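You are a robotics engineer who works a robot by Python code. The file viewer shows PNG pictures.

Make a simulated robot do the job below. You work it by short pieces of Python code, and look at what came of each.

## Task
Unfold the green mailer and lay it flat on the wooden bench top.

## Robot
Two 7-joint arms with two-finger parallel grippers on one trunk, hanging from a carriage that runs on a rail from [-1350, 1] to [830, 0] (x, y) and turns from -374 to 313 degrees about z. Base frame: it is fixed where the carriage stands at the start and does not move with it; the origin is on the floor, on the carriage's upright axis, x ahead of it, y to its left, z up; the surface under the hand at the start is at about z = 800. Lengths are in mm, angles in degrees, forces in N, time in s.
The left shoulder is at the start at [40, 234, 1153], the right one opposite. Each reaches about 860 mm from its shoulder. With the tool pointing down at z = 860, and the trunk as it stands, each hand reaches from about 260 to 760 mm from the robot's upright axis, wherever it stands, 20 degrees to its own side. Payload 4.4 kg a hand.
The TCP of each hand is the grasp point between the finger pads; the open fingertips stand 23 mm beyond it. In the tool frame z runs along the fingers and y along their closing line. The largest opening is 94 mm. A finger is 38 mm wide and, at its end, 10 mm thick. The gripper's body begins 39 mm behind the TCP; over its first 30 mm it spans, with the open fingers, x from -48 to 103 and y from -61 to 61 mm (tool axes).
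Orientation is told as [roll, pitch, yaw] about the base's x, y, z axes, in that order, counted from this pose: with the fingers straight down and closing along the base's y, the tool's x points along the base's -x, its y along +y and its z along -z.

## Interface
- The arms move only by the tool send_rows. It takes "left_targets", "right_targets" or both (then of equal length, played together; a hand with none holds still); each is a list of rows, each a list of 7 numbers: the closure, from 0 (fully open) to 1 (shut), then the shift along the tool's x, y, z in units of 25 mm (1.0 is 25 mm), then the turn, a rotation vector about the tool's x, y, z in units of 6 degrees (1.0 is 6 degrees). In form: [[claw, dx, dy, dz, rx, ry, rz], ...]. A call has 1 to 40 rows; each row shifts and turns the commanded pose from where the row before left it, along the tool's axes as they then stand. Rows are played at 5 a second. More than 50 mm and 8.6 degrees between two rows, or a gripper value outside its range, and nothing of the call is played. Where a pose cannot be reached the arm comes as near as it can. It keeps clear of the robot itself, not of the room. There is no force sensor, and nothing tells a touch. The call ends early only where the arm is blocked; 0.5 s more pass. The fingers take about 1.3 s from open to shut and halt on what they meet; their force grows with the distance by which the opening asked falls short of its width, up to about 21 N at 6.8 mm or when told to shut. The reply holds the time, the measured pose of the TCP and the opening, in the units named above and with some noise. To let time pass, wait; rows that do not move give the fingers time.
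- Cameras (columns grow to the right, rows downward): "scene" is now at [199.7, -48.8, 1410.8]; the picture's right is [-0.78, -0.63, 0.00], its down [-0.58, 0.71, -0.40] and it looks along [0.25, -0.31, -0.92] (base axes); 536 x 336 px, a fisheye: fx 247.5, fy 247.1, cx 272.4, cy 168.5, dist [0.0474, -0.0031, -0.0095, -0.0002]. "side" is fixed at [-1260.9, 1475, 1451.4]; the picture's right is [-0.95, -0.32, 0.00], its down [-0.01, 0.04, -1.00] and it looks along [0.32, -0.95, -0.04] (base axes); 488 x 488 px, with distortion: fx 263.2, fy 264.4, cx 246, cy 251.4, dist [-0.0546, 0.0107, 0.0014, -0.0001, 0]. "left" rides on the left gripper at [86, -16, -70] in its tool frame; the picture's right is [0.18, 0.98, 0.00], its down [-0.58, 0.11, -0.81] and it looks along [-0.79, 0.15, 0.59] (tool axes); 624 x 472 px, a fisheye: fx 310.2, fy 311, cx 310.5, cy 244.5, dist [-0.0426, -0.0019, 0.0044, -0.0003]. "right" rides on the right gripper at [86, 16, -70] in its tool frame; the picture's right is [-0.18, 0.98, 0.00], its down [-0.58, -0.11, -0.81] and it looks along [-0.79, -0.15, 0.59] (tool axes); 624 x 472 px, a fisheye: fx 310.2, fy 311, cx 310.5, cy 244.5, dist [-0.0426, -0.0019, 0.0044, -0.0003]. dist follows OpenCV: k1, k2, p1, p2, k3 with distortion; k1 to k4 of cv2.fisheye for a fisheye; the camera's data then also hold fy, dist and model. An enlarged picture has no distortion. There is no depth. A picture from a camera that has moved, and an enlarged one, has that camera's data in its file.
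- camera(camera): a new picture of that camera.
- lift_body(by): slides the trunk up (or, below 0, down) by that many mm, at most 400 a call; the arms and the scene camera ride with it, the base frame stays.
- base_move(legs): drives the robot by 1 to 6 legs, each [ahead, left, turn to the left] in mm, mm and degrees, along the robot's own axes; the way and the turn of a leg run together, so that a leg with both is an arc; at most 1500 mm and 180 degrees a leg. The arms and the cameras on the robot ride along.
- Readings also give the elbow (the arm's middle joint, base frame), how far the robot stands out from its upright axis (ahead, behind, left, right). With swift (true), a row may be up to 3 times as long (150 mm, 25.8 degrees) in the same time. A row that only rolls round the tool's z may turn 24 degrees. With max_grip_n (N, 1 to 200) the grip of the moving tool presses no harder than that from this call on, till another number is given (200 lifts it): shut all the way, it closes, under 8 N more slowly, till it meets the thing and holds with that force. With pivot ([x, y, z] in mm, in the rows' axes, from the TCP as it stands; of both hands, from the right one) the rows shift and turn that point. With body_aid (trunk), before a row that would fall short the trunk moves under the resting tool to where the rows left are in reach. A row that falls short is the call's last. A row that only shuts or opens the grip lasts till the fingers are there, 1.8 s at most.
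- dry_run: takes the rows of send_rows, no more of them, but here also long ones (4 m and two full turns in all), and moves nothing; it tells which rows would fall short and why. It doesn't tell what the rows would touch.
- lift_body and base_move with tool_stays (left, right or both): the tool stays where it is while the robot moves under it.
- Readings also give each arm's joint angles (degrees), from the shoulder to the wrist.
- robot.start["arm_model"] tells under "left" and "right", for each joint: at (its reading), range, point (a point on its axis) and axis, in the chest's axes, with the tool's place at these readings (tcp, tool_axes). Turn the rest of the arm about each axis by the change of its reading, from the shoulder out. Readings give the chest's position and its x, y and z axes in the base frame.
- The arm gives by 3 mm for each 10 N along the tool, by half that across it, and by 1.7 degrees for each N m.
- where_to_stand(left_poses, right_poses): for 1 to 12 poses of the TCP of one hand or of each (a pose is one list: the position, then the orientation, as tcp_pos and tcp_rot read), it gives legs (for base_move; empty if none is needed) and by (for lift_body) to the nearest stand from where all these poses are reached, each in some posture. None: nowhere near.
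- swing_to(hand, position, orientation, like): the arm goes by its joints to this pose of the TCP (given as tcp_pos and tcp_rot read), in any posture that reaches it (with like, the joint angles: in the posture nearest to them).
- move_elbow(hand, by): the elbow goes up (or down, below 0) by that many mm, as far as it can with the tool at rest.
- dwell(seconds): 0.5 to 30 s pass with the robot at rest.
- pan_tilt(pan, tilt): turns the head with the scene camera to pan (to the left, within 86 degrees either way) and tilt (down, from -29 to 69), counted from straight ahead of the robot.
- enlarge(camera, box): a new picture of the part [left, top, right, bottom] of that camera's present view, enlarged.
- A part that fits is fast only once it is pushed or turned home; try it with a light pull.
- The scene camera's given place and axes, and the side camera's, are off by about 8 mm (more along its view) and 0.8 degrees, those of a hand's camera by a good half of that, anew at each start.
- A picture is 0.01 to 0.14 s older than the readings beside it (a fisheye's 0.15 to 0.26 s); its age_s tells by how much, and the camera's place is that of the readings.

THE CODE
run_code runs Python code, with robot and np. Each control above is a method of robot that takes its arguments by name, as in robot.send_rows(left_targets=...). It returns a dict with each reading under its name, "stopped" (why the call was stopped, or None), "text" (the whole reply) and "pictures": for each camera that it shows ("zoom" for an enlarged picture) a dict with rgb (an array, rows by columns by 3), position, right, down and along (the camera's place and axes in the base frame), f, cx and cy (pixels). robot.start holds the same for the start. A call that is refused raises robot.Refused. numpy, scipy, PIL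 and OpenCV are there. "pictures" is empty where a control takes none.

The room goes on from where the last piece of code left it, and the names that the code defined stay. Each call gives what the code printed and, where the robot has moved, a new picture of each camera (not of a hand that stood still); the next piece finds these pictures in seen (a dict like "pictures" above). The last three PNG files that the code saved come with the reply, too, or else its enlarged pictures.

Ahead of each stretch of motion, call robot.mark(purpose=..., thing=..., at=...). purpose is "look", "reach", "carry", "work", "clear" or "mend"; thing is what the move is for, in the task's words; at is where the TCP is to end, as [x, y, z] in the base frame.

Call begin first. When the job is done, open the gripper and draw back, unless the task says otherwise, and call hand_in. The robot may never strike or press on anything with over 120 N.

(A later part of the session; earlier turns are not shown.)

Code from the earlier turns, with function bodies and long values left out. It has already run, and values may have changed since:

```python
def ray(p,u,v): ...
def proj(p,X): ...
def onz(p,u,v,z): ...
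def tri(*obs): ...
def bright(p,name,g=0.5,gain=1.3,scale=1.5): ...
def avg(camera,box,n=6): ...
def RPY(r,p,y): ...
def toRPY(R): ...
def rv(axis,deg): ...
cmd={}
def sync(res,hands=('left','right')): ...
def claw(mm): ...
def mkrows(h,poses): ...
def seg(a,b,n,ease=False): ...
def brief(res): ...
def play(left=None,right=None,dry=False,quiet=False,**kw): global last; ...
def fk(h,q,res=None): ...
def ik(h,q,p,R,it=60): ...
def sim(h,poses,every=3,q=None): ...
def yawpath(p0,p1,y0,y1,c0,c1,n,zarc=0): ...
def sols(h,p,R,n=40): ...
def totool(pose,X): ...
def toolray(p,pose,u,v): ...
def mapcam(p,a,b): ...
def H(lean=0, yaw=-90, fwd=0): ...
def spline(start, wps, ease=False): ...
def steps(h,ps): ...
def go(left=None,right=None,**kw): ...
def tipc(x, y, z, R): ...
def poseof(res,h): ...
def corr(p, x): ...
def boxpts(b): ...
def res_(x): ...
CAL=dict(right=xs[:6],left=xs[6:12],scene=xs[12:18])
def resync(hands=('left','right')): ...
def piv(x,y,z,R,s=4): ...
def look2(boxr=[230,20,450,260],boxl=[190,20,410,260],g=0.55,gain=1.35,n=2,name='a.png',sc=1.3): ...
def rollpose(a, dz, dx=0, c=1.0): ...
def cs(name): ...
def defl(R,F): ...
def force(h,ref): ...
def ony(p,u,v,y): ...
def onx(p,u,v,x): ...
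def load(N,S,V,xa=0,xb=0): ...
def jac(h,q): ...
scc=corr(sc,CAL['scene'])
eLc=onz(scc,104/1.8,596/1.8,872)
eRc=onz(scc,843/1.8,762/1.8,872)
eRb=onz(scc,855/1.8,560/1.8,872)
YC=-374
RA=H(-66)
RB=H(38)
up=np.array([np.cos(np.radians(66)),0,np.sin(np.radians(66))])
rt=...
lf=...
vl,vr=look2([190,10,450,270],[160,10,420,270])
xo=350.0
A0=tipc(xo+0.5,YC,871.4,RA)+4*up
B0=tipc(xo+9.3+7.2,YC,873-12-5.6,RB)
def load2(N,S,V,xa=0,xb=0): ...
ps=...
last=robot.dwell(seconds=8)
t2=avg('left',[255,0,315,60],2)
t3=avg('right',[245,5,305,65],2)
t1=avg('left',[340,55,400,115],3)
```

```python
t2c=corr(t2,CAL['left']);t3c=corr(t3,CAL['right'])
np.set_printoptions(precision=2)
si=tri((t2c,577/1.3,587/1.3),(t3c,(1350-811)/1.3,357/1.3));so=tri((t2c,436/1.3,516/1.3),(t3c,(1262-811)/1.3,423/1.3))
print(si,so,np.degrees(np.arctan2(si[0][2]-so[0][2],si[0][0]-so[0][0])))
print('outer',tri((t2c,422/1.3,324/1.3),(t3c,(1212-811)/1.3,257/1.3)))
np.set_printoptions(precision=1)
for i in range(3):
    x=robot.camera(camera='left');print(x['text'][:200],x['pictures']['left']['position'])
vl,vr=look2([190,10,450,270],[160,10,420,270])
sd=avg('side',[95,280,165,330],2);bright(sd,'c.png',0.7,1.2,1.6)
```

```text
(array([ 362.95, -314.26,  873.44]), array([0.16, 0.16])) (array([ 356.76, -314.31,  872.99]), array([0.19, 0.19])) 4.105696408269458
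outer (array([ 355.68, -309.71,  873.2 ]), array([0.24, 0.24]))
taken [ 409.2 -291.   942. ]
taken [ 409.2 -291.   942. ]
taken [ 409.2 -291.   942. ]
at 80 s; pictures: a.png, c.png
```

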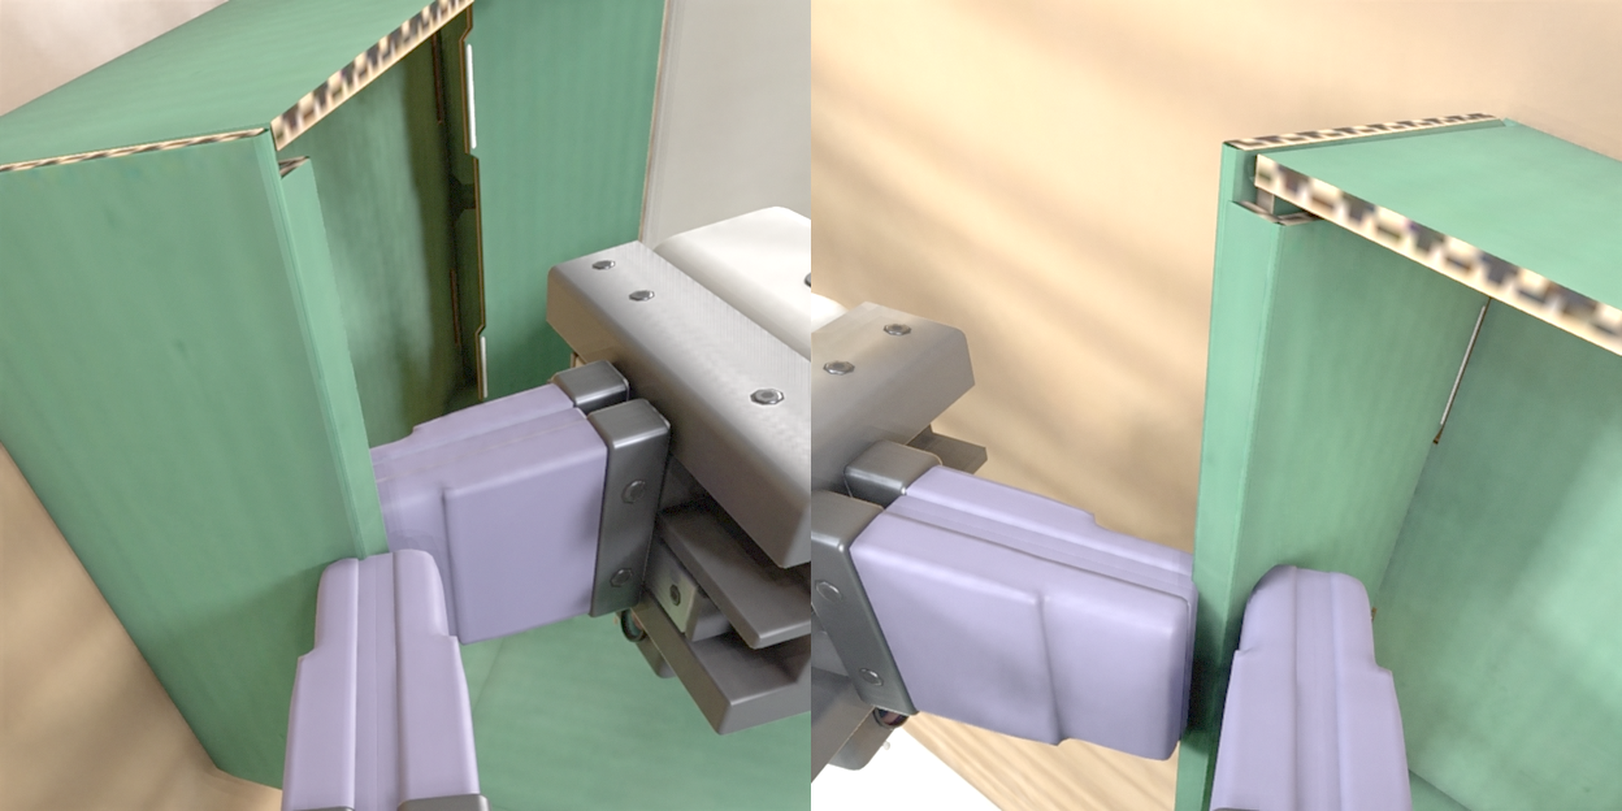

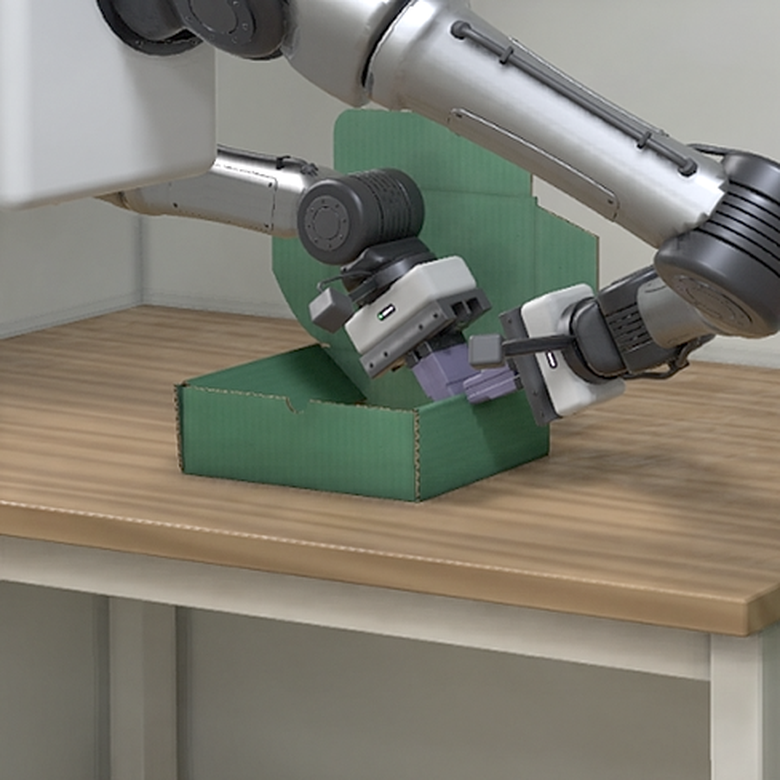

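```python
ps=[load2(50,68,56,2,2),load2(53,76,61,2,2)]
play(left=[p[0] for p in ps],right=[p[1] for p in ps])
last=robot.dwell(seconds=6);brief(last)
t2=avg('left',[255,0,315,60],2);t3=avg('right',[245,5,305,65],2);t1=avg('left',[340,55,400,115],3)
bright({'rgb':np.hstack([t2['rgb'],t3['rgb']])},'b.png',0.5,1.5,1.3);bright(t1,'a.png',0.6,1.9,1.)
```

```text
t 81.2 stopped None
left [381.4, -376.8, 878.8] [-35.4, 0.2, -89.8] open 0.2 err [  9.3  -2.8 -10.2] [ 0.2 -2.6  0.2] elbow [797.3, -349.4, 1061.7] q [59.3, 16.2, -96.1, 103.9, 57.9, -48.4, 89.8]
right [336.2, -378.6, 883.0] [66.6, 0.0, -89.8] open 0.0 err [-14.7  -4.6  12.7] [ 0.  -0.6  0.2] elbow [-44.0, -178.4, 1057.4] q [29.3, 56.2, -66.5, 109.8, 122.2, -34.9, 5.4]
t 87.2 stopped None
left [381.4, -376.1, 879.3] [-35.6, 0.2, -89.7] open 0.2 err [ 9.3 -2.1 -9.7] [ 0.2 -2.4  0.3] elbow [798.8, -345.2, 1065.0] q [59.3, 16.3, -96.1, 104.0, 58.0, -48.4, 89.9]
right [336.2, -378.7, 883.0] [66.6, 0.0, -89.8] open 0.0 err [-14.7  -4.7  12.7] [ 0.  -0.6  0.2] elbow [-44.0, -178.4, 1057.4] q [29.3, 56.2, -66.5, 109.8, 122.2, -34.9, 5.3]
at 87 s; pictures: scene, left, side, b.png, a.png
```

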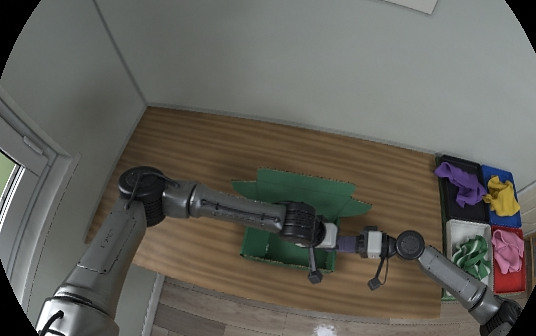

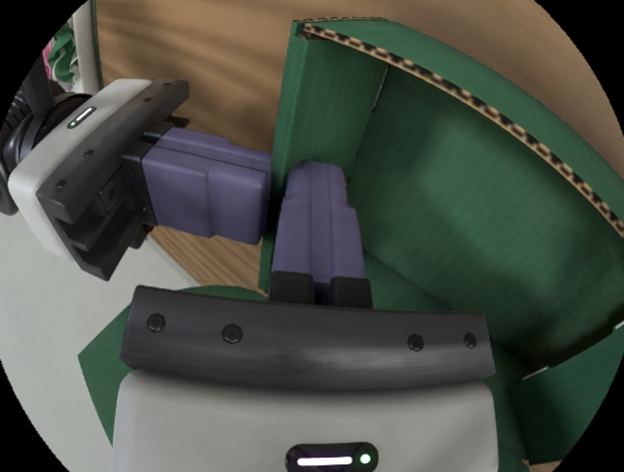

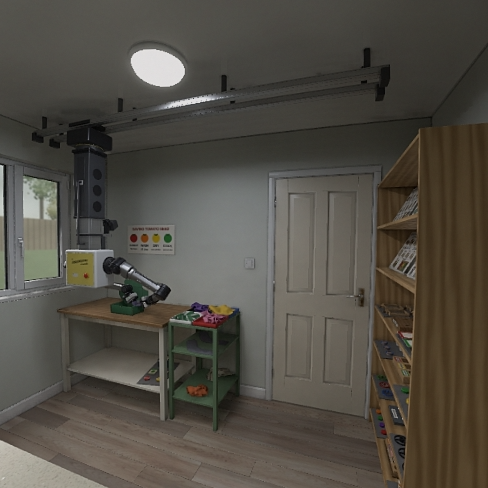

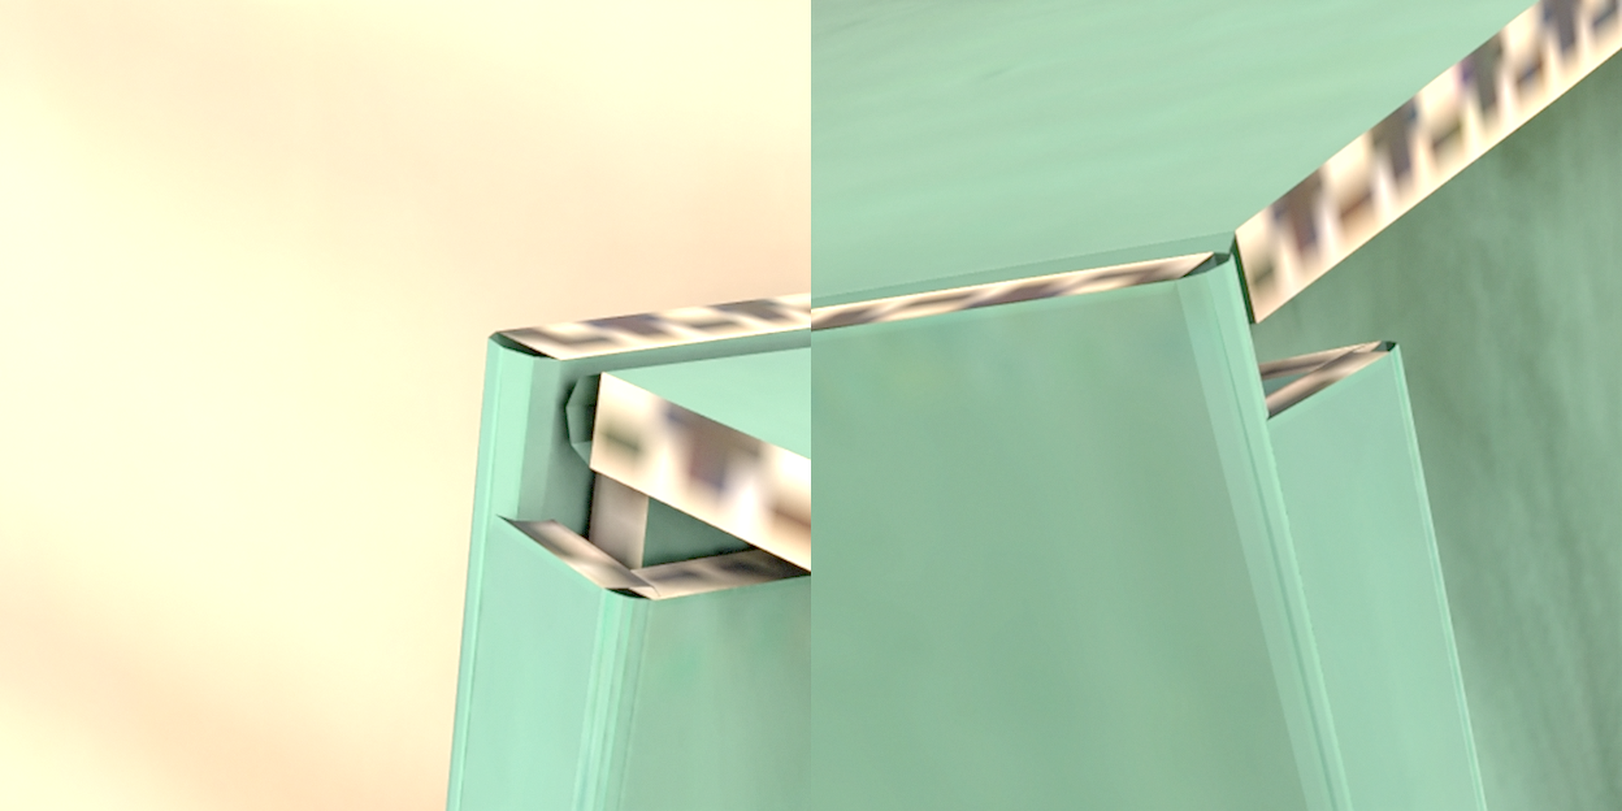

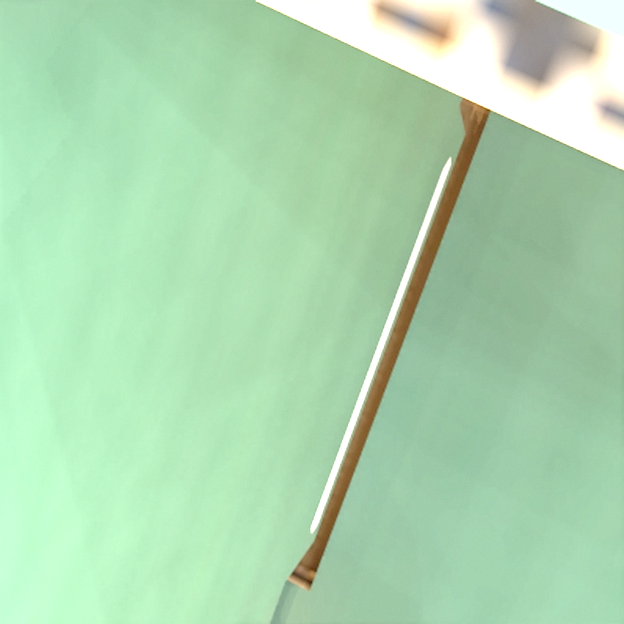

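```python
t2c=corr(t2,CAL['left']);t3c=corr(t3,CAL['right'])
si=tri((t2c,606/1.3,588/1.3),(t3c,(1391-811)/1.3,351/1.3));so=tri((t2c,500/1.3,515/1.3),(t3c,(1267-811)/1.3,420/1.3))
print(np.degrees(np.arctan2(si[0][2]-so[0][2],si[0][0]-so[0][0])))
ps=[load2(54,82,62,2,2)]
play(left=[p[0] for p in ps],right=[p[1] for p in ps])
last=robot.dwell(seconds=8);brief(last)
t2=avg('left',[262,0,322,60],2);t3=avg('right',[245,5,305,65],2);t1=avg('left',[345,60,405,120],3)
bright({'rgb':np.hstack([t2['rgb'],t3['rgb']])},'b.png',0.5,1.5,1.3);bright(t1,'a.png',0.6,1.9,1.)
```

```text
19.116904062549334
t 87.7 stopped None
left [380.7, -376.9, 879.6] [-35.6, 0.2, -89.7] open 0.2 err [  8.4  -2.9 -10.8] [ 0.2 -2.4  0.3] elbow [798.8, -345.2, 1065.0] q [59.4, 16.3, -96.0, 104.2, 58.1, -48.6, 90.0]
right [336.1, -378.7, 883.1] [66.5, 0.0, -89.8] open 0.0 err [-15.1  -4.7  13. ] [ 0.  -0.5  0.2] elbow [-44.0, -178.4, 1057.4] q [29.4, 56.2, -66.5, 109.8, 122.1, -34.9, 5.4]
t 95.7 stopped None
left [380.8, -377.0, 880.1] [-35.6, 0.2, -89.7] open 0.2 err [  8.5  -3.  -10.3] [ 0.2 -2.4  0.3] elbow [795.9, -345.8, 1061.8] q [59.4, 16.3, -96.0, 104.2, 58.1, -48.5, 89.9]
right [336.3, -378.9, 883.1] [66.5, 0.0, -89.8] open 0.0 err [-14.9  -4.9  13. ] [ 0.  -0.5  0.2] elbow [-44.0, -178.4, 1057.4] q [29.4, 56.2, -66.6, 109.8, 122.1, -34.9, 5.4]
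at 96 s; pictures: scene, side, b.png, a.png
```

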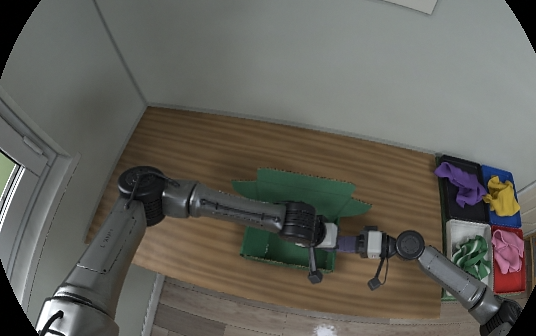

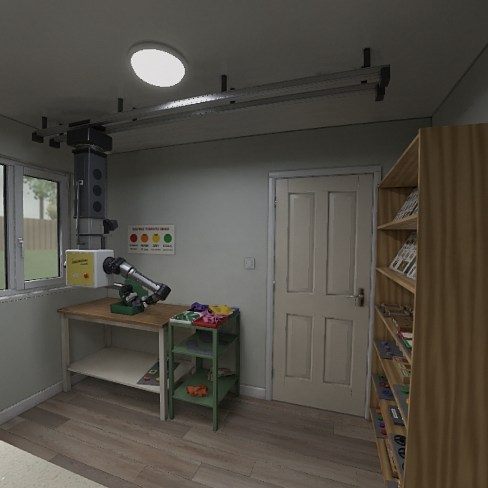

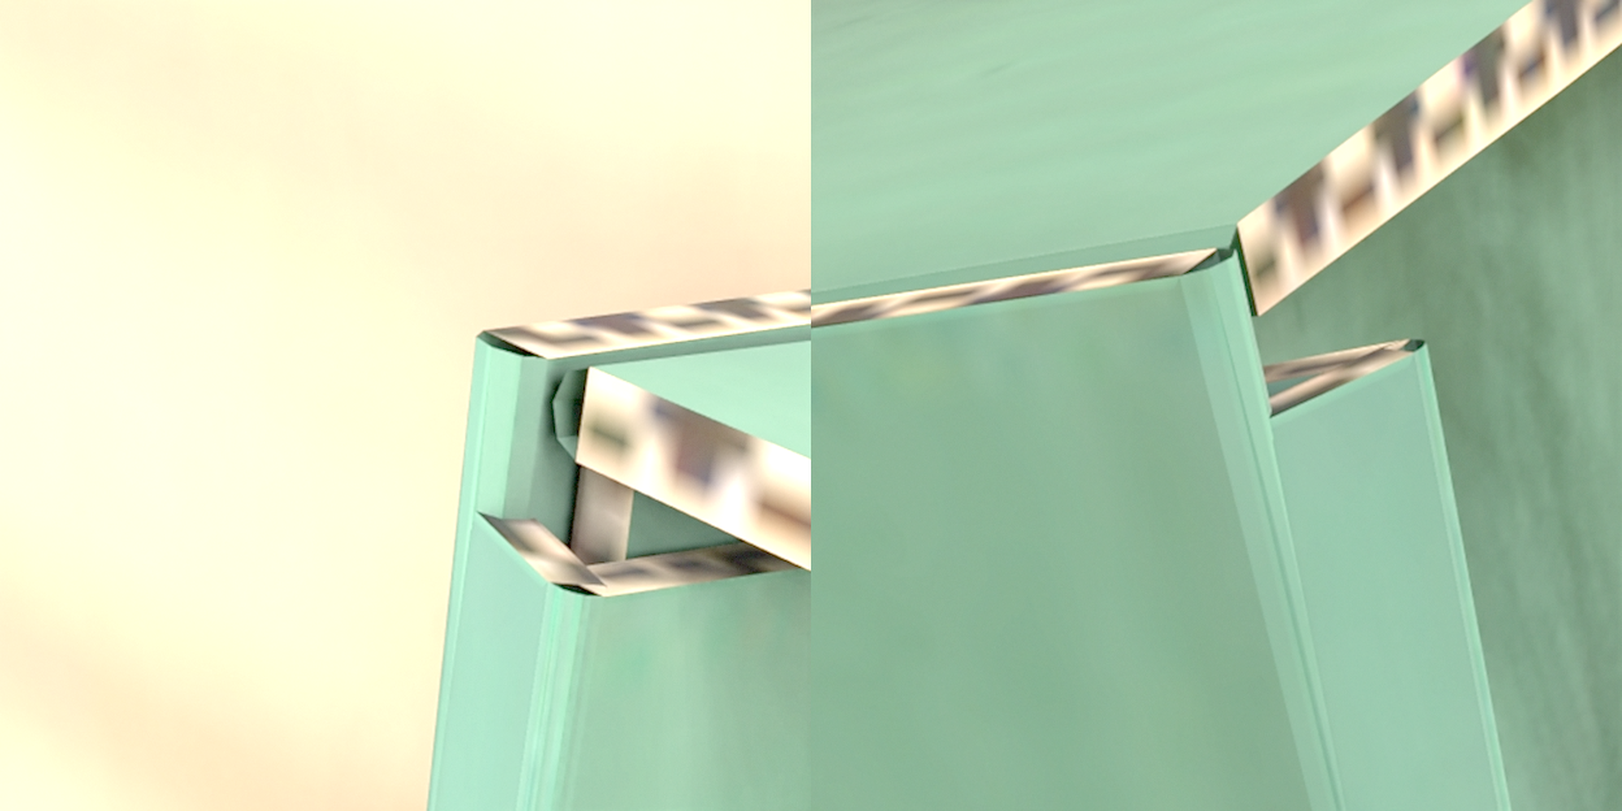

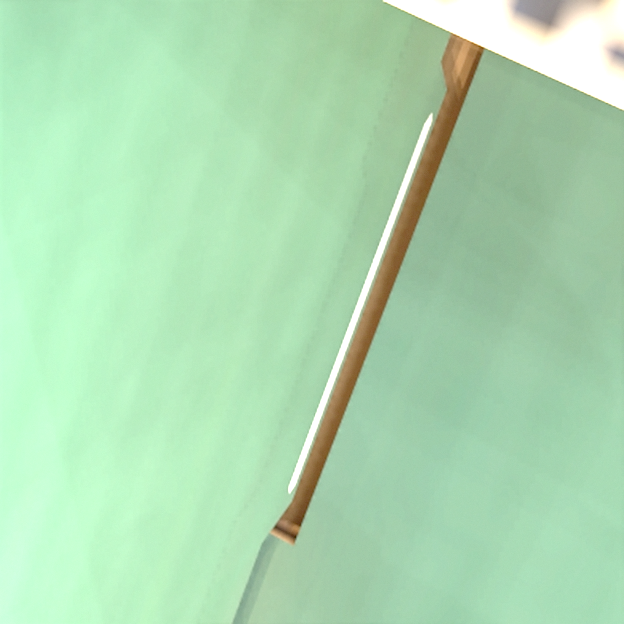

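```python
last=robot.dwell(seconds=3)
pL,_=poseof(last,'left');pR,_=poseof(last,'right')
cL,cR=cmd['left'][0].copy(),cmd['right'][0].copy()
eR=pR+np.array([-4,4,1.]);eL=pL+np.array([4,3,4.])
rt=[[cR+(eR-cR)*s,RA,1.] for s in (0.3,0.6,0.85,1.0)]+[[eR+[-5,0,3],RA,1.],[eR+[-14,0,12],H(-62),1.],[eR+[-20,0,30],H(-55),1.],[eR+[-22,0,48],H(-48),1.]]
lf=[[cL+(eL-cL)*s,RB,1.] for s in (0.3,0.6,0.85,1.0)]+[[eL+[12,0,6],RB,1.],[eL+[36,2,20],H(33),1.],[eL+[70,4,38],H(26),0.9],[eL+[105,6,55],H(18),0.8]]
robot.mark(purpose="clear",thing="mailer's right inner wall",at=[float(x) for x in lf[-1][0]])
go(left=lf,right=rt)
sc=avg('scene',[225,190,350,290],3);bright(sc,'a.png',0.55,1.4,1.8);scc=corr(sc,CAL['scene'])
```

```text
left steps (np.float64(39.0), np.float64(8.0), 8)
right steps (np.float64(19.0), np.float64(7.0), 8)
every row is in reach
t 101.0 stopped None
left [485.8, -366.6, 940.1] [-18.2, -0.2, -90.0] open 19.0 err [-3.8 -0.3 -0.9] [-0.2  0.2 -0. ] elbow [865.5, -358.8, 1137.4] q [71.2, 26.3, -98.1, 119.5, 65.4, -66.4, 94.5]
right [310.3, -376.0, 932.7] [47.9, 0.3, -90.0] open 0.0 err [ 0.  -1.   0.6] [0.3 0.1 0. ] elbow [-71.4, -200.4, 1127.5] q [46.7, 63.7, -77.6, 121.7, 95.1, -39.0, 40.7]
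at 101 s; pictures: scene, right, left, side, a.png
```

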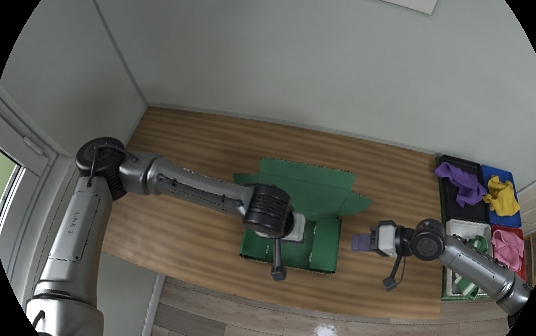

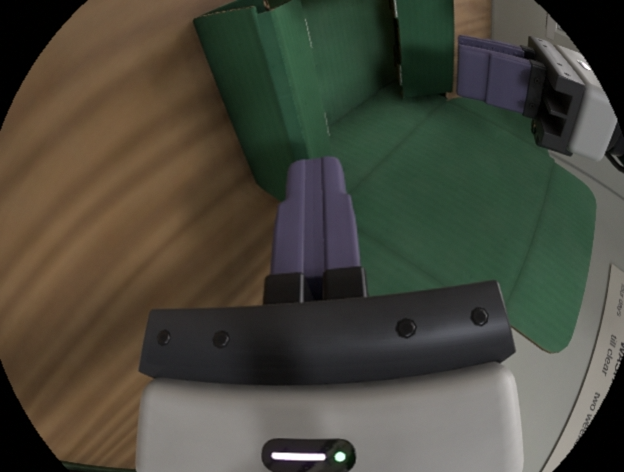

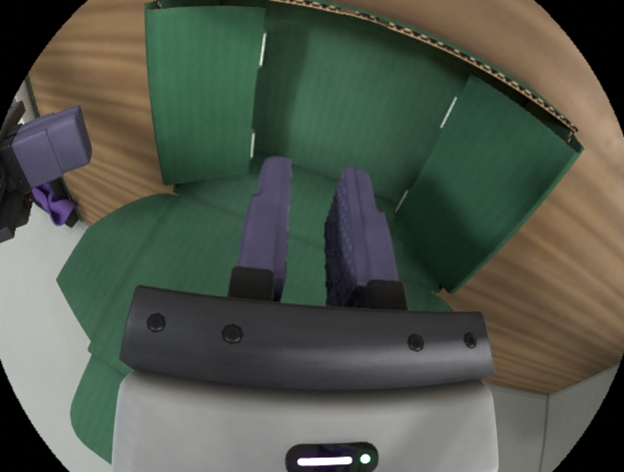

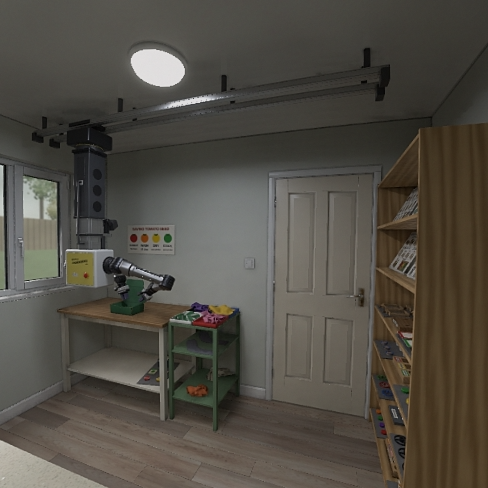

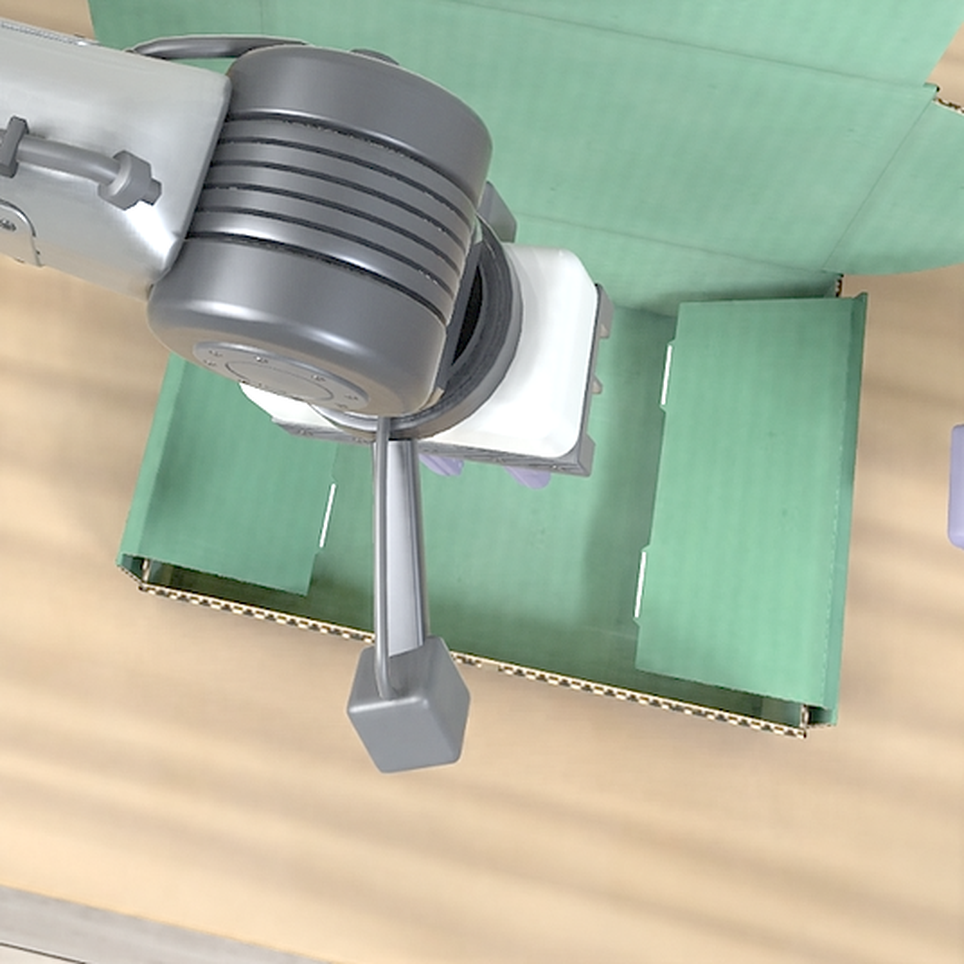

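```python
la=avg('left',[130,0,330,200],3);lb=avg('left',[385,60,595,300],3)
bright({'rgb':np.hstack([la['rgb'],lb['rgb']])},'a.png',0.55,1.4,1.3);la=corr(la,CAL['left']);lb=corr(lb,CAL['left'])
sd=avg('side',[95,275,170,330],2);bright(sd,'c.png',0.7,1.2,1.6)
sb=avg('scene',[220,140,390,290],2);bright(sb,'b.png',0.7,1.1,1.5);sb=corr(sb,CAL['scene'])
```

```text
at 101 s; pictures: a.png, c.png, b.png
```

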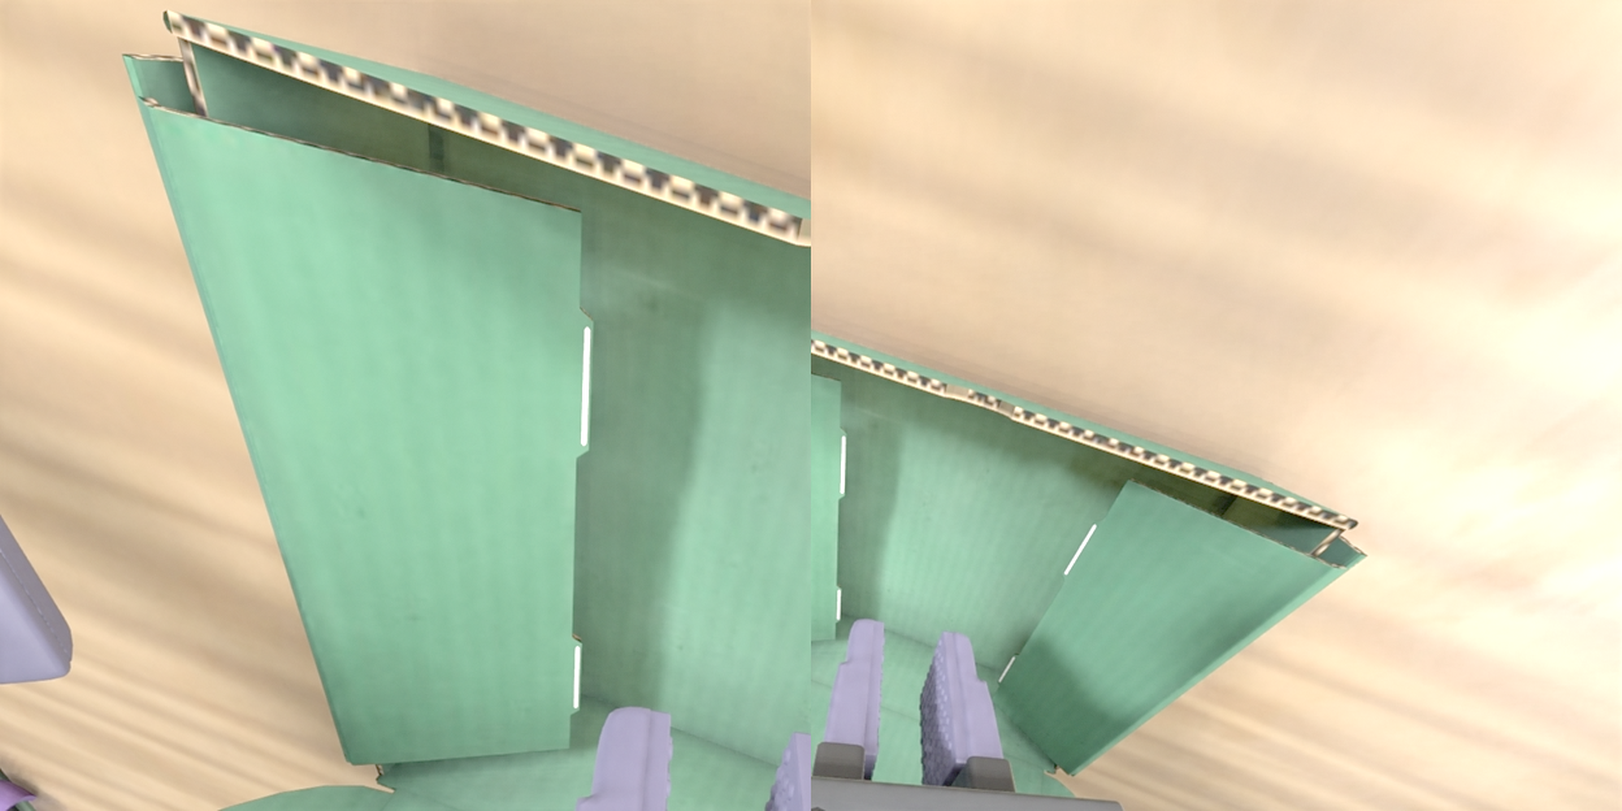

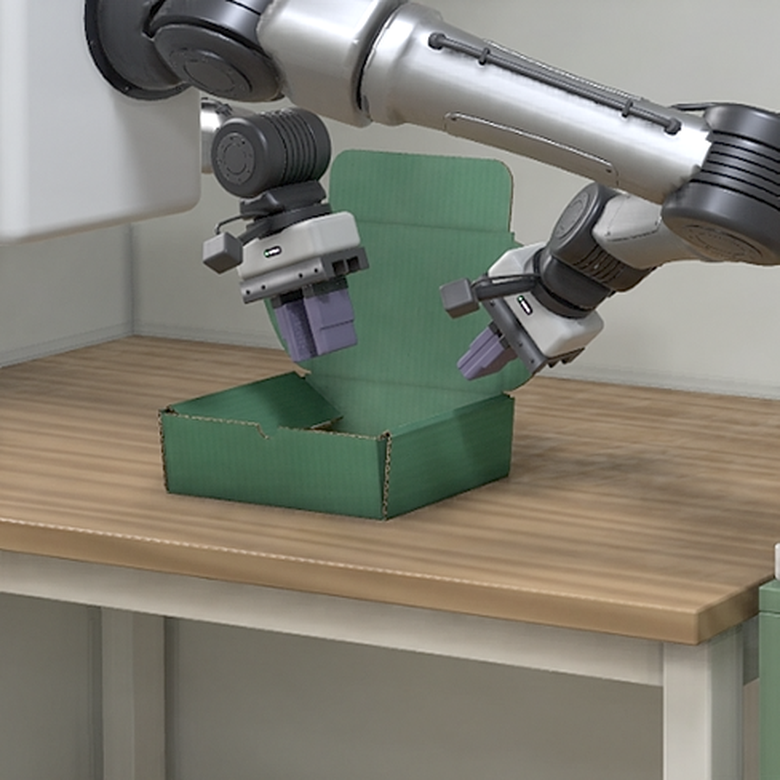

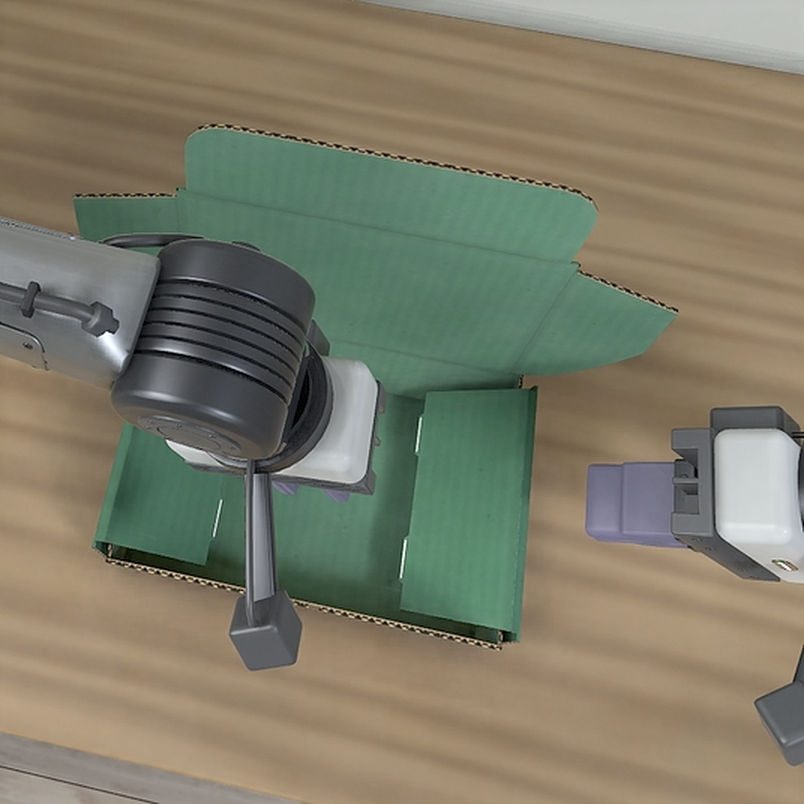

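```python
RRc=cs('right')
def A_(u,v): return (la,u/1.3,v/1.3)
def B_(u,v): return (lb,(u-811)/1.3,v/1.3)
def S_(u,v): return (scc,u/1.8,v/1.8)
for nm,o in dict(R_inner_corner=(A_(581,211),S_(636,668)),R_tab=(A_(584,446),S_(645,551)),R_tab2=(A_(577,647),S_(664,402)),R_inner_back=(A_(569,748),S_(679,303)),R_outer=(A_(123,55),S_(837,725)),R_front=(A_(168,12),S_(805,737)),
   L_inner_corner=(B_(1131,481),S_(307,595)),L_tab=(B_(1095,525),S_(321,547)),L_tab2=(B_(1066,573),S_(334,485)),L_outer=(B_(1366,555),S_(117,564)),L_front=(B_(1357,524),S_(139,589)),L_B=(B_(1330,565),S_(135,554)),R_B=(A_(152,106),S_(822,706))).items():
    print(nm,tri(*o))
print('wing R',tri((sb,678/1.5,311/1.5),(cs('left'),57,278)),'lid R',tri((sb,577/1.5,263/1.5),(cs('left'),89,349),(RRc,506,328)))
print('L back outer',tri((cs('left'),451,292),(RRc,453,92)))
```

```text
R_inner_corner (array([ 412.6, -315. ,  832.5]), array([0.9, 0.9]))
R_tab (array([ 415.5, -355.7,  835.2]), array([1.3, 1.3]))
R_tab2 (array([ 415.6, -411.5,  836.1]), array([1.1, 1.1]))
R_inner_back (array([ 414.8, -450.8,  838.5]), array([1., 1.]))
R_outer (array([ 348.1, -307.1,  870. ]), array([1.5, 1.5]))
R_front (array([ 358. , -301.1,  868.3]), array([1.2, 1.2]))
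L_inner_corner (array([ 533.6, -311.4,  857.2]), array([0.4, 0.4]))
L_tab (array([ 532.6, -329.3,  850.3]), array([0.3, 0.3]))
L_tab2 (array([ 533.2, -352. ,  847. ]), array([0.3, 0.3]))
L_outer (array([ 600.1, -306.1,  875.7]), array([0.9, 0.9]))
L_front (array([ 590.4, -300.1,  875.3]), array([1.3, 1.3]))
L_B (array([ 594.5, -310.6,  876.6]), array([1.1, 1.1]))
R_B (array([ 354.4, -311.4,  873.6]), array([1.4, 1.4]))
wing R (array([ 303.9, -476.8,  985.7]), array([2.2, 2.2])) lid R (array([ 368.5, -476.6, 1019.9]), array([2. , 5.1, 4.4]))
L back outer (array([ 595.4, -451.8,  879.5]), array([2., 2.]))
at 101 s; pictures: none, as the robot has not moved
```

```python
resync()
def hookL(x,z,a,y=-382,w=94):
    R=H(-a);n=np.array([np.cos(np.radians(a)),0,np.sin(np.radians(a))])
    return [np.array([x,y,z],float)+w/2*n-23*R[:,2],R,claw(w)]
RH=H(-18,0,5);PH=tipc(428,-303,855,RH)
def W(n,p): return (n,p[0],p[1],p[2])
lf=spline(cmd['left'],[W(5,hookL(505,890,14,y=-376,w=80)),W(4,hookL(518,858,28)),W(3,hookL(532,830,30))])
rt=spline(cmd['right'],[(6,tipc(370,-335,925,H(-32,-48,2)),H(-32,-48,2),claw(24)),(6,tipc(418,-300,890,RH),RH,claw(26)),(3,PH,RH,claw(24))])+[[PH,RH,1.]]
keys=[(1,541,832,30),(2,546,850,29),(2,562,860,27),(2,574,876,22),(2,588,888,16),(2,615,892,8),(2,645,887,2),(2,678,868,0),(2,698,845,0),(2,709,823,0),(2,712,806,0)]
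sweepL=spline(lf[-1],[W(n,hookL(x,z,a)) for n,x,z,a in keys])
n0=len(rt);play(left=lf+[lf[-1]]*(n0-len(lf))+sweepL,right=rt,dry=True)
print(steps('left',lf),steps('right',rt))
sim('left',lf+sweepL,4);sim('right',rt,5)
```

```text
every row is in reach
(np.float64(14.7), np.float64(6.4), 12) (np.float64(14.0), np.float64(8.5), 16)
0 [ 500.1 -368.7  937.2] elbow [ 856.  -365.2 1147.7] q [ 73.   25.3 -99.8 118.8  67.  -71.2  94.9] e 0.0
4 [ 538.2 -376.   922. ] elbow [ 812.9 -386.7 1170.4] q [  78.    18.2 -107.4  112.9   72.5  -89.4   97.1] e 0.0
8 [ 548.7 -382.   900.4] elbow [ 775.8 -393.7 1165.4] q [  77.8   12.3 -112.5  105.7   74.3  -97.6   97.4] e 0.0
12 [ 570.2 -382.   875.4] elbow [ 785.1 -389.2 1154.7] q [  76.3   13.6 -115.4  104.6   71.8  -96.6   96.5] e 0.1
16 [ 593.4 -382.   901.8] elbow [ 820.6 -385.4 1174.7] q [  79.2   19.2 -114.   110.9   72.2  -95.6   95.9] e 0.0
20 [ 626.8 -382.   923.1] elbow [ 888.5 -361.  1191.4] q [  81.    30.5 -111.3  118.8   70.3  -87.7   91.5] e 0.0
24 [ 691.2 -382.   911.6] elbow [ 977.4 -295.4 1192.9] q [  79.2   47.3 -110.6  122.5   67.   -72.6   79.1] e 0.0
28 [ 745. -382.  868.] elbow [1006.8 -259.  1182.5] q [  75.5   54.  -113.1  118.1   63.9  -64.5   70.4] e 0.0
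32 [ 759. -382.  829.] elbow [1004.6 -256.  1166.4] q [  71.8   53.4 -114.5  113.3   61.3  -60.1   68.6] e 0.1
0 [ 317.8 -368.7  937.5] elbow [ -69.2 -206.3 1128.4] q [ 48.3  63.  -78.6 124.2  89.4 -41.2  40.6] e 0.0
5 [ 357.8 -334.3  944.5] elbow [ -41.8 -244.5 1117.5] q [ 53.3  56.  -83.9 134.2  63.  -54.8  35.4] e 0.0
10 [ 404.9 -299.9  919.6] elbow [  23.3 -303.  1095.1] q [ 57.9  42.4 -95.2 136.2  48.2 -69.5  15. ] e 0.0
15 [ 420.9 -301.1  876.8] elbow [  47.5 -309.3 1074.8] q [ 55.9  37.9 -99.5 130.5  41.9 -68.6   9. ] e 0.0
at 101 s; pictures: scene, side
```

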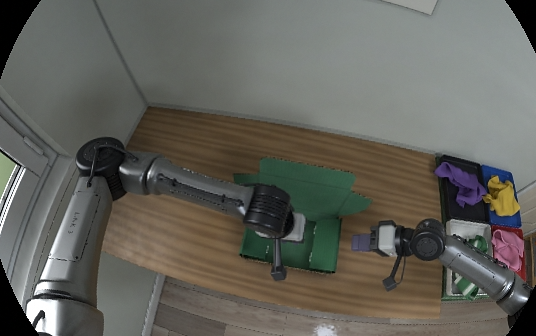

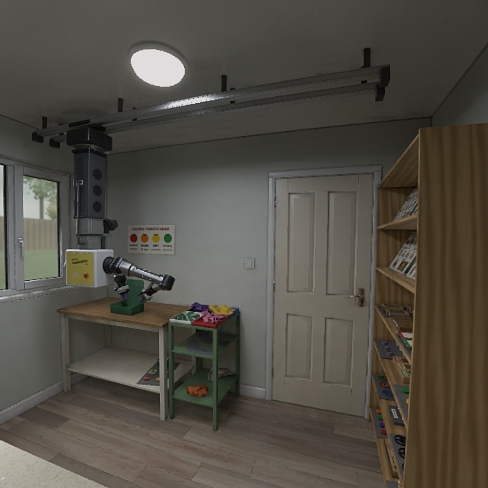

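```python
robot.mark(purpose="reach",thing="mailer's left inner wall and front wall",at=[float(x) for x in lf[-1][0]])
play(left=lf,right=rt)
```

```text
t 105.3 stopped None
left [563.9, -381.3, 874.2] [30.2, 0.0, -90.2] open 94.1 err [2.7 0.7 0.8] [-0.  -0.2 -0.2] elbow [778.5, -388.6, 1153.1] q [76.0, 12.8, -115.1, 104.1, 71.9, -97.0, 96.6]
right [419.9, -299.9, 875.1] [-5.4, -18.0, 1.8] open 2.9 err [-1.   1.2 -1.7] [-0.1 -0.1  0.1] elbow [44.5, -306.3, 1068.4] q [54.9, 38.2, -98.5, 130.7, 41.7, -69.1, 8.2]
at 105 s; pictures: scene, right, left, side
```

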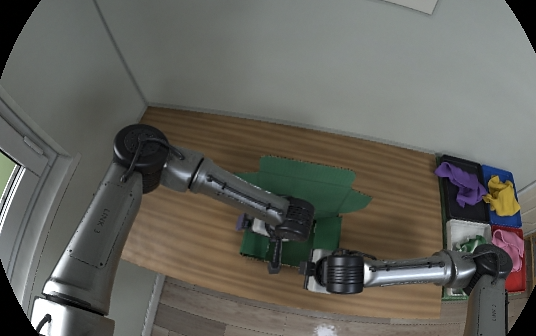

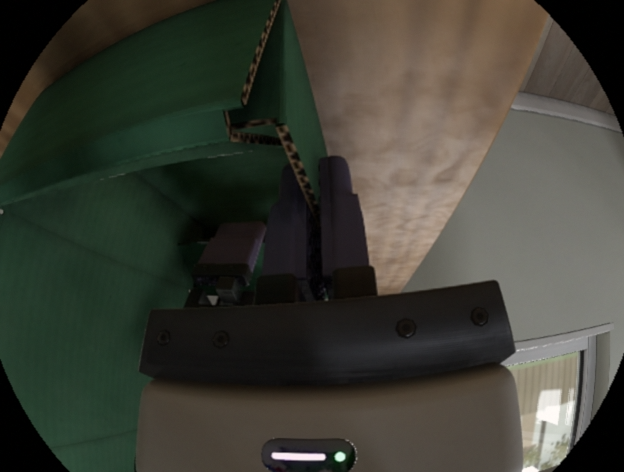

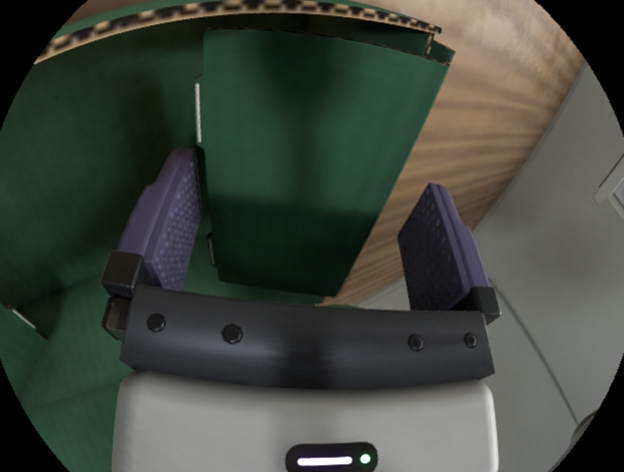

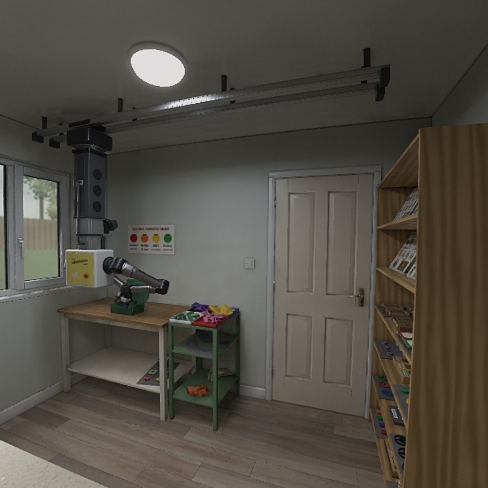

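```python
LL=cs('left')
print(ony(LL,205,30,-311.5),ony(LL,219,279,-451),ony(LL,448,64,-311.5),ony(LL,337,296,-451))
print(tri((LL,205,30),B_(1131,481)),tri((LL,198,83),B_(1095,525)),tri((LL,199,142),B_(1066,573)))
p,R=poseof(last,'left');print('pad tip',p+R@np.array([0,-47,23]))
```

```text
[ 529.5 -311.5  865.1] [ 536.  -451.   841.5] [ 584.3 -311.5  882.9] [ 593.6 -451.   879. ]
(array([ 524.3, -305.2,  890.2]), array([0.9, 0.9])) (array([ 530.1, -327. ,  858.4]), array([0.4, 0.4])) (array([ 531.5, -349.5,  852.3]), array([0.6, 0.6]))
pad tip [ 534.8 -381.2  830.7]
at 105 s; pictures: none, as the robot has not moved
```

```python
robot.mark(purpose="work",thing="mailer's left side wall",at=[float(x) for x in sweepL[-1][0]])
play(left=sweepL[:11])
sd=avg('side',[85,275,160,330],2);bright(sd,'c.png',0.7,1.2,1.6)
```

```text
t 108.0 stopped None
left [646.4, -375.7, 921.4] [6.4, 0.3, -90.5] open 94.2 err [-11.9   6.3   0.1] [ 0.3  1.6 -0.5] elbow [931.9, -333.0, 1193.8] q [80.4, 38.6, -110.7, 122.5, 68.4, -78.6, 86.7]
right [435.5, -303.5, 882.1] [-6.8, -20.6, 4.2] open 3.0 err [14.6 -2.4  5.3] [-1.3 -2.7  2.1] elbow [53.1, -309.7, 1071.5] q [55.1, 36.8, -98.0, 130.2, 41.1, -67.1, 7.0]
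at 108 s; pictures: scene, right, left, side, c.png
```

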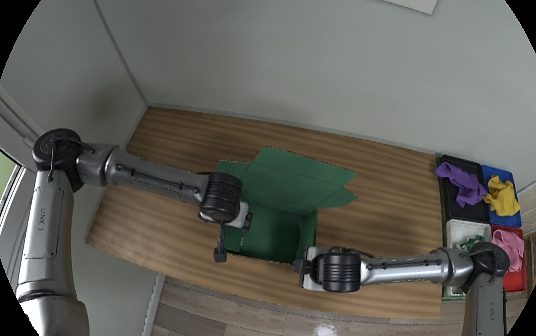

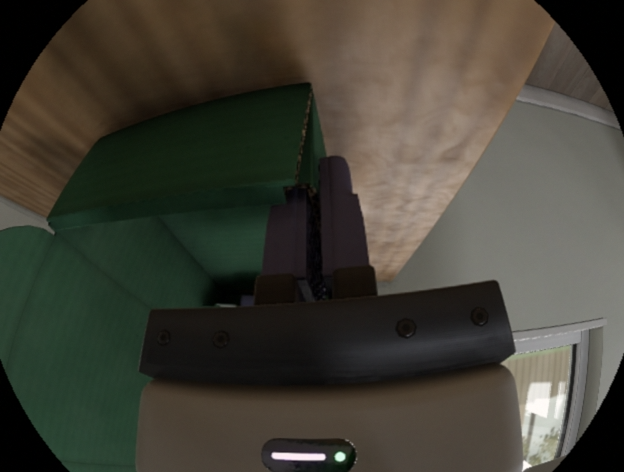

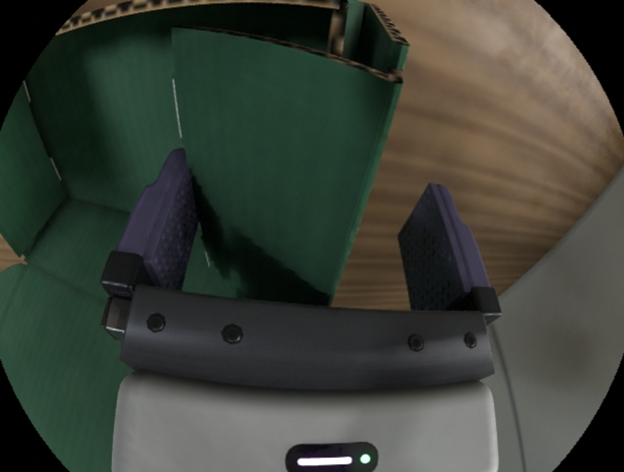

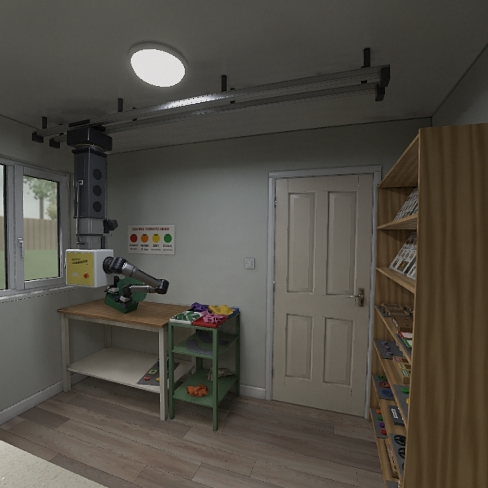

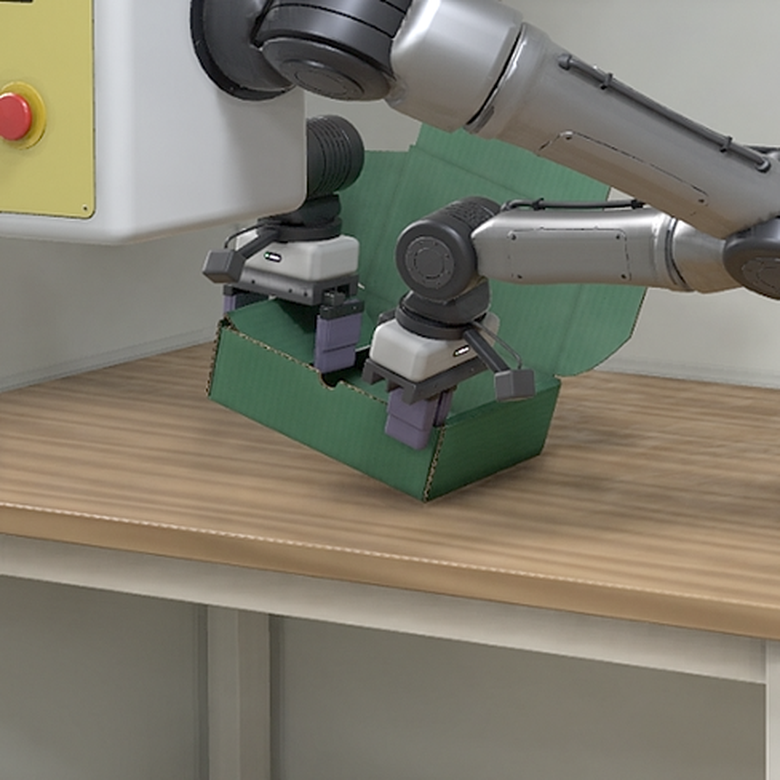

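```python
la=avg('left',[300,0,420,110],3);lb=avg('right',[230,70,390,230],3)
bright({'rgb':np.hstack([la['rgb'],lb['rgb']])},'a.png',0.5,1.5,1.3);la=corr(la,CAL['left']);lb=corr(lb,CAL['right'])
sb=avg('scene',[195,135,375,300],2);bright(sb,'b.png',0.65,1.2,1.6);sb=corr(sb,CAL['scene'])
LL=cs('left')
for y in (-310,-315,-320): print(y,ony(LL,172,28,y),ony(LL,398,80,y),ony(LL,409,45,y+4.5),ony(LL,345,8,y+8))
```

```text
-310 [ 600.9 -310.   912.3] [ 650.4 -310.   940.1] [ 658.  -305.5  924.1] [ 644.3 -302.   910.1]
-315 [ 594.6 -315.   890.7] [ 657.4 -315.   926. ] [ 669.9 -310.5  899.8] [ 653.7 -307.   871.4]
-320 [ 588.3 -320.   869.1] [ 664.4 -320.   911.9] [ 681.8 -315.5  875.5] [ 663.2 -312.   832.6]
at 108 s; pictures: a.png, b.png
```

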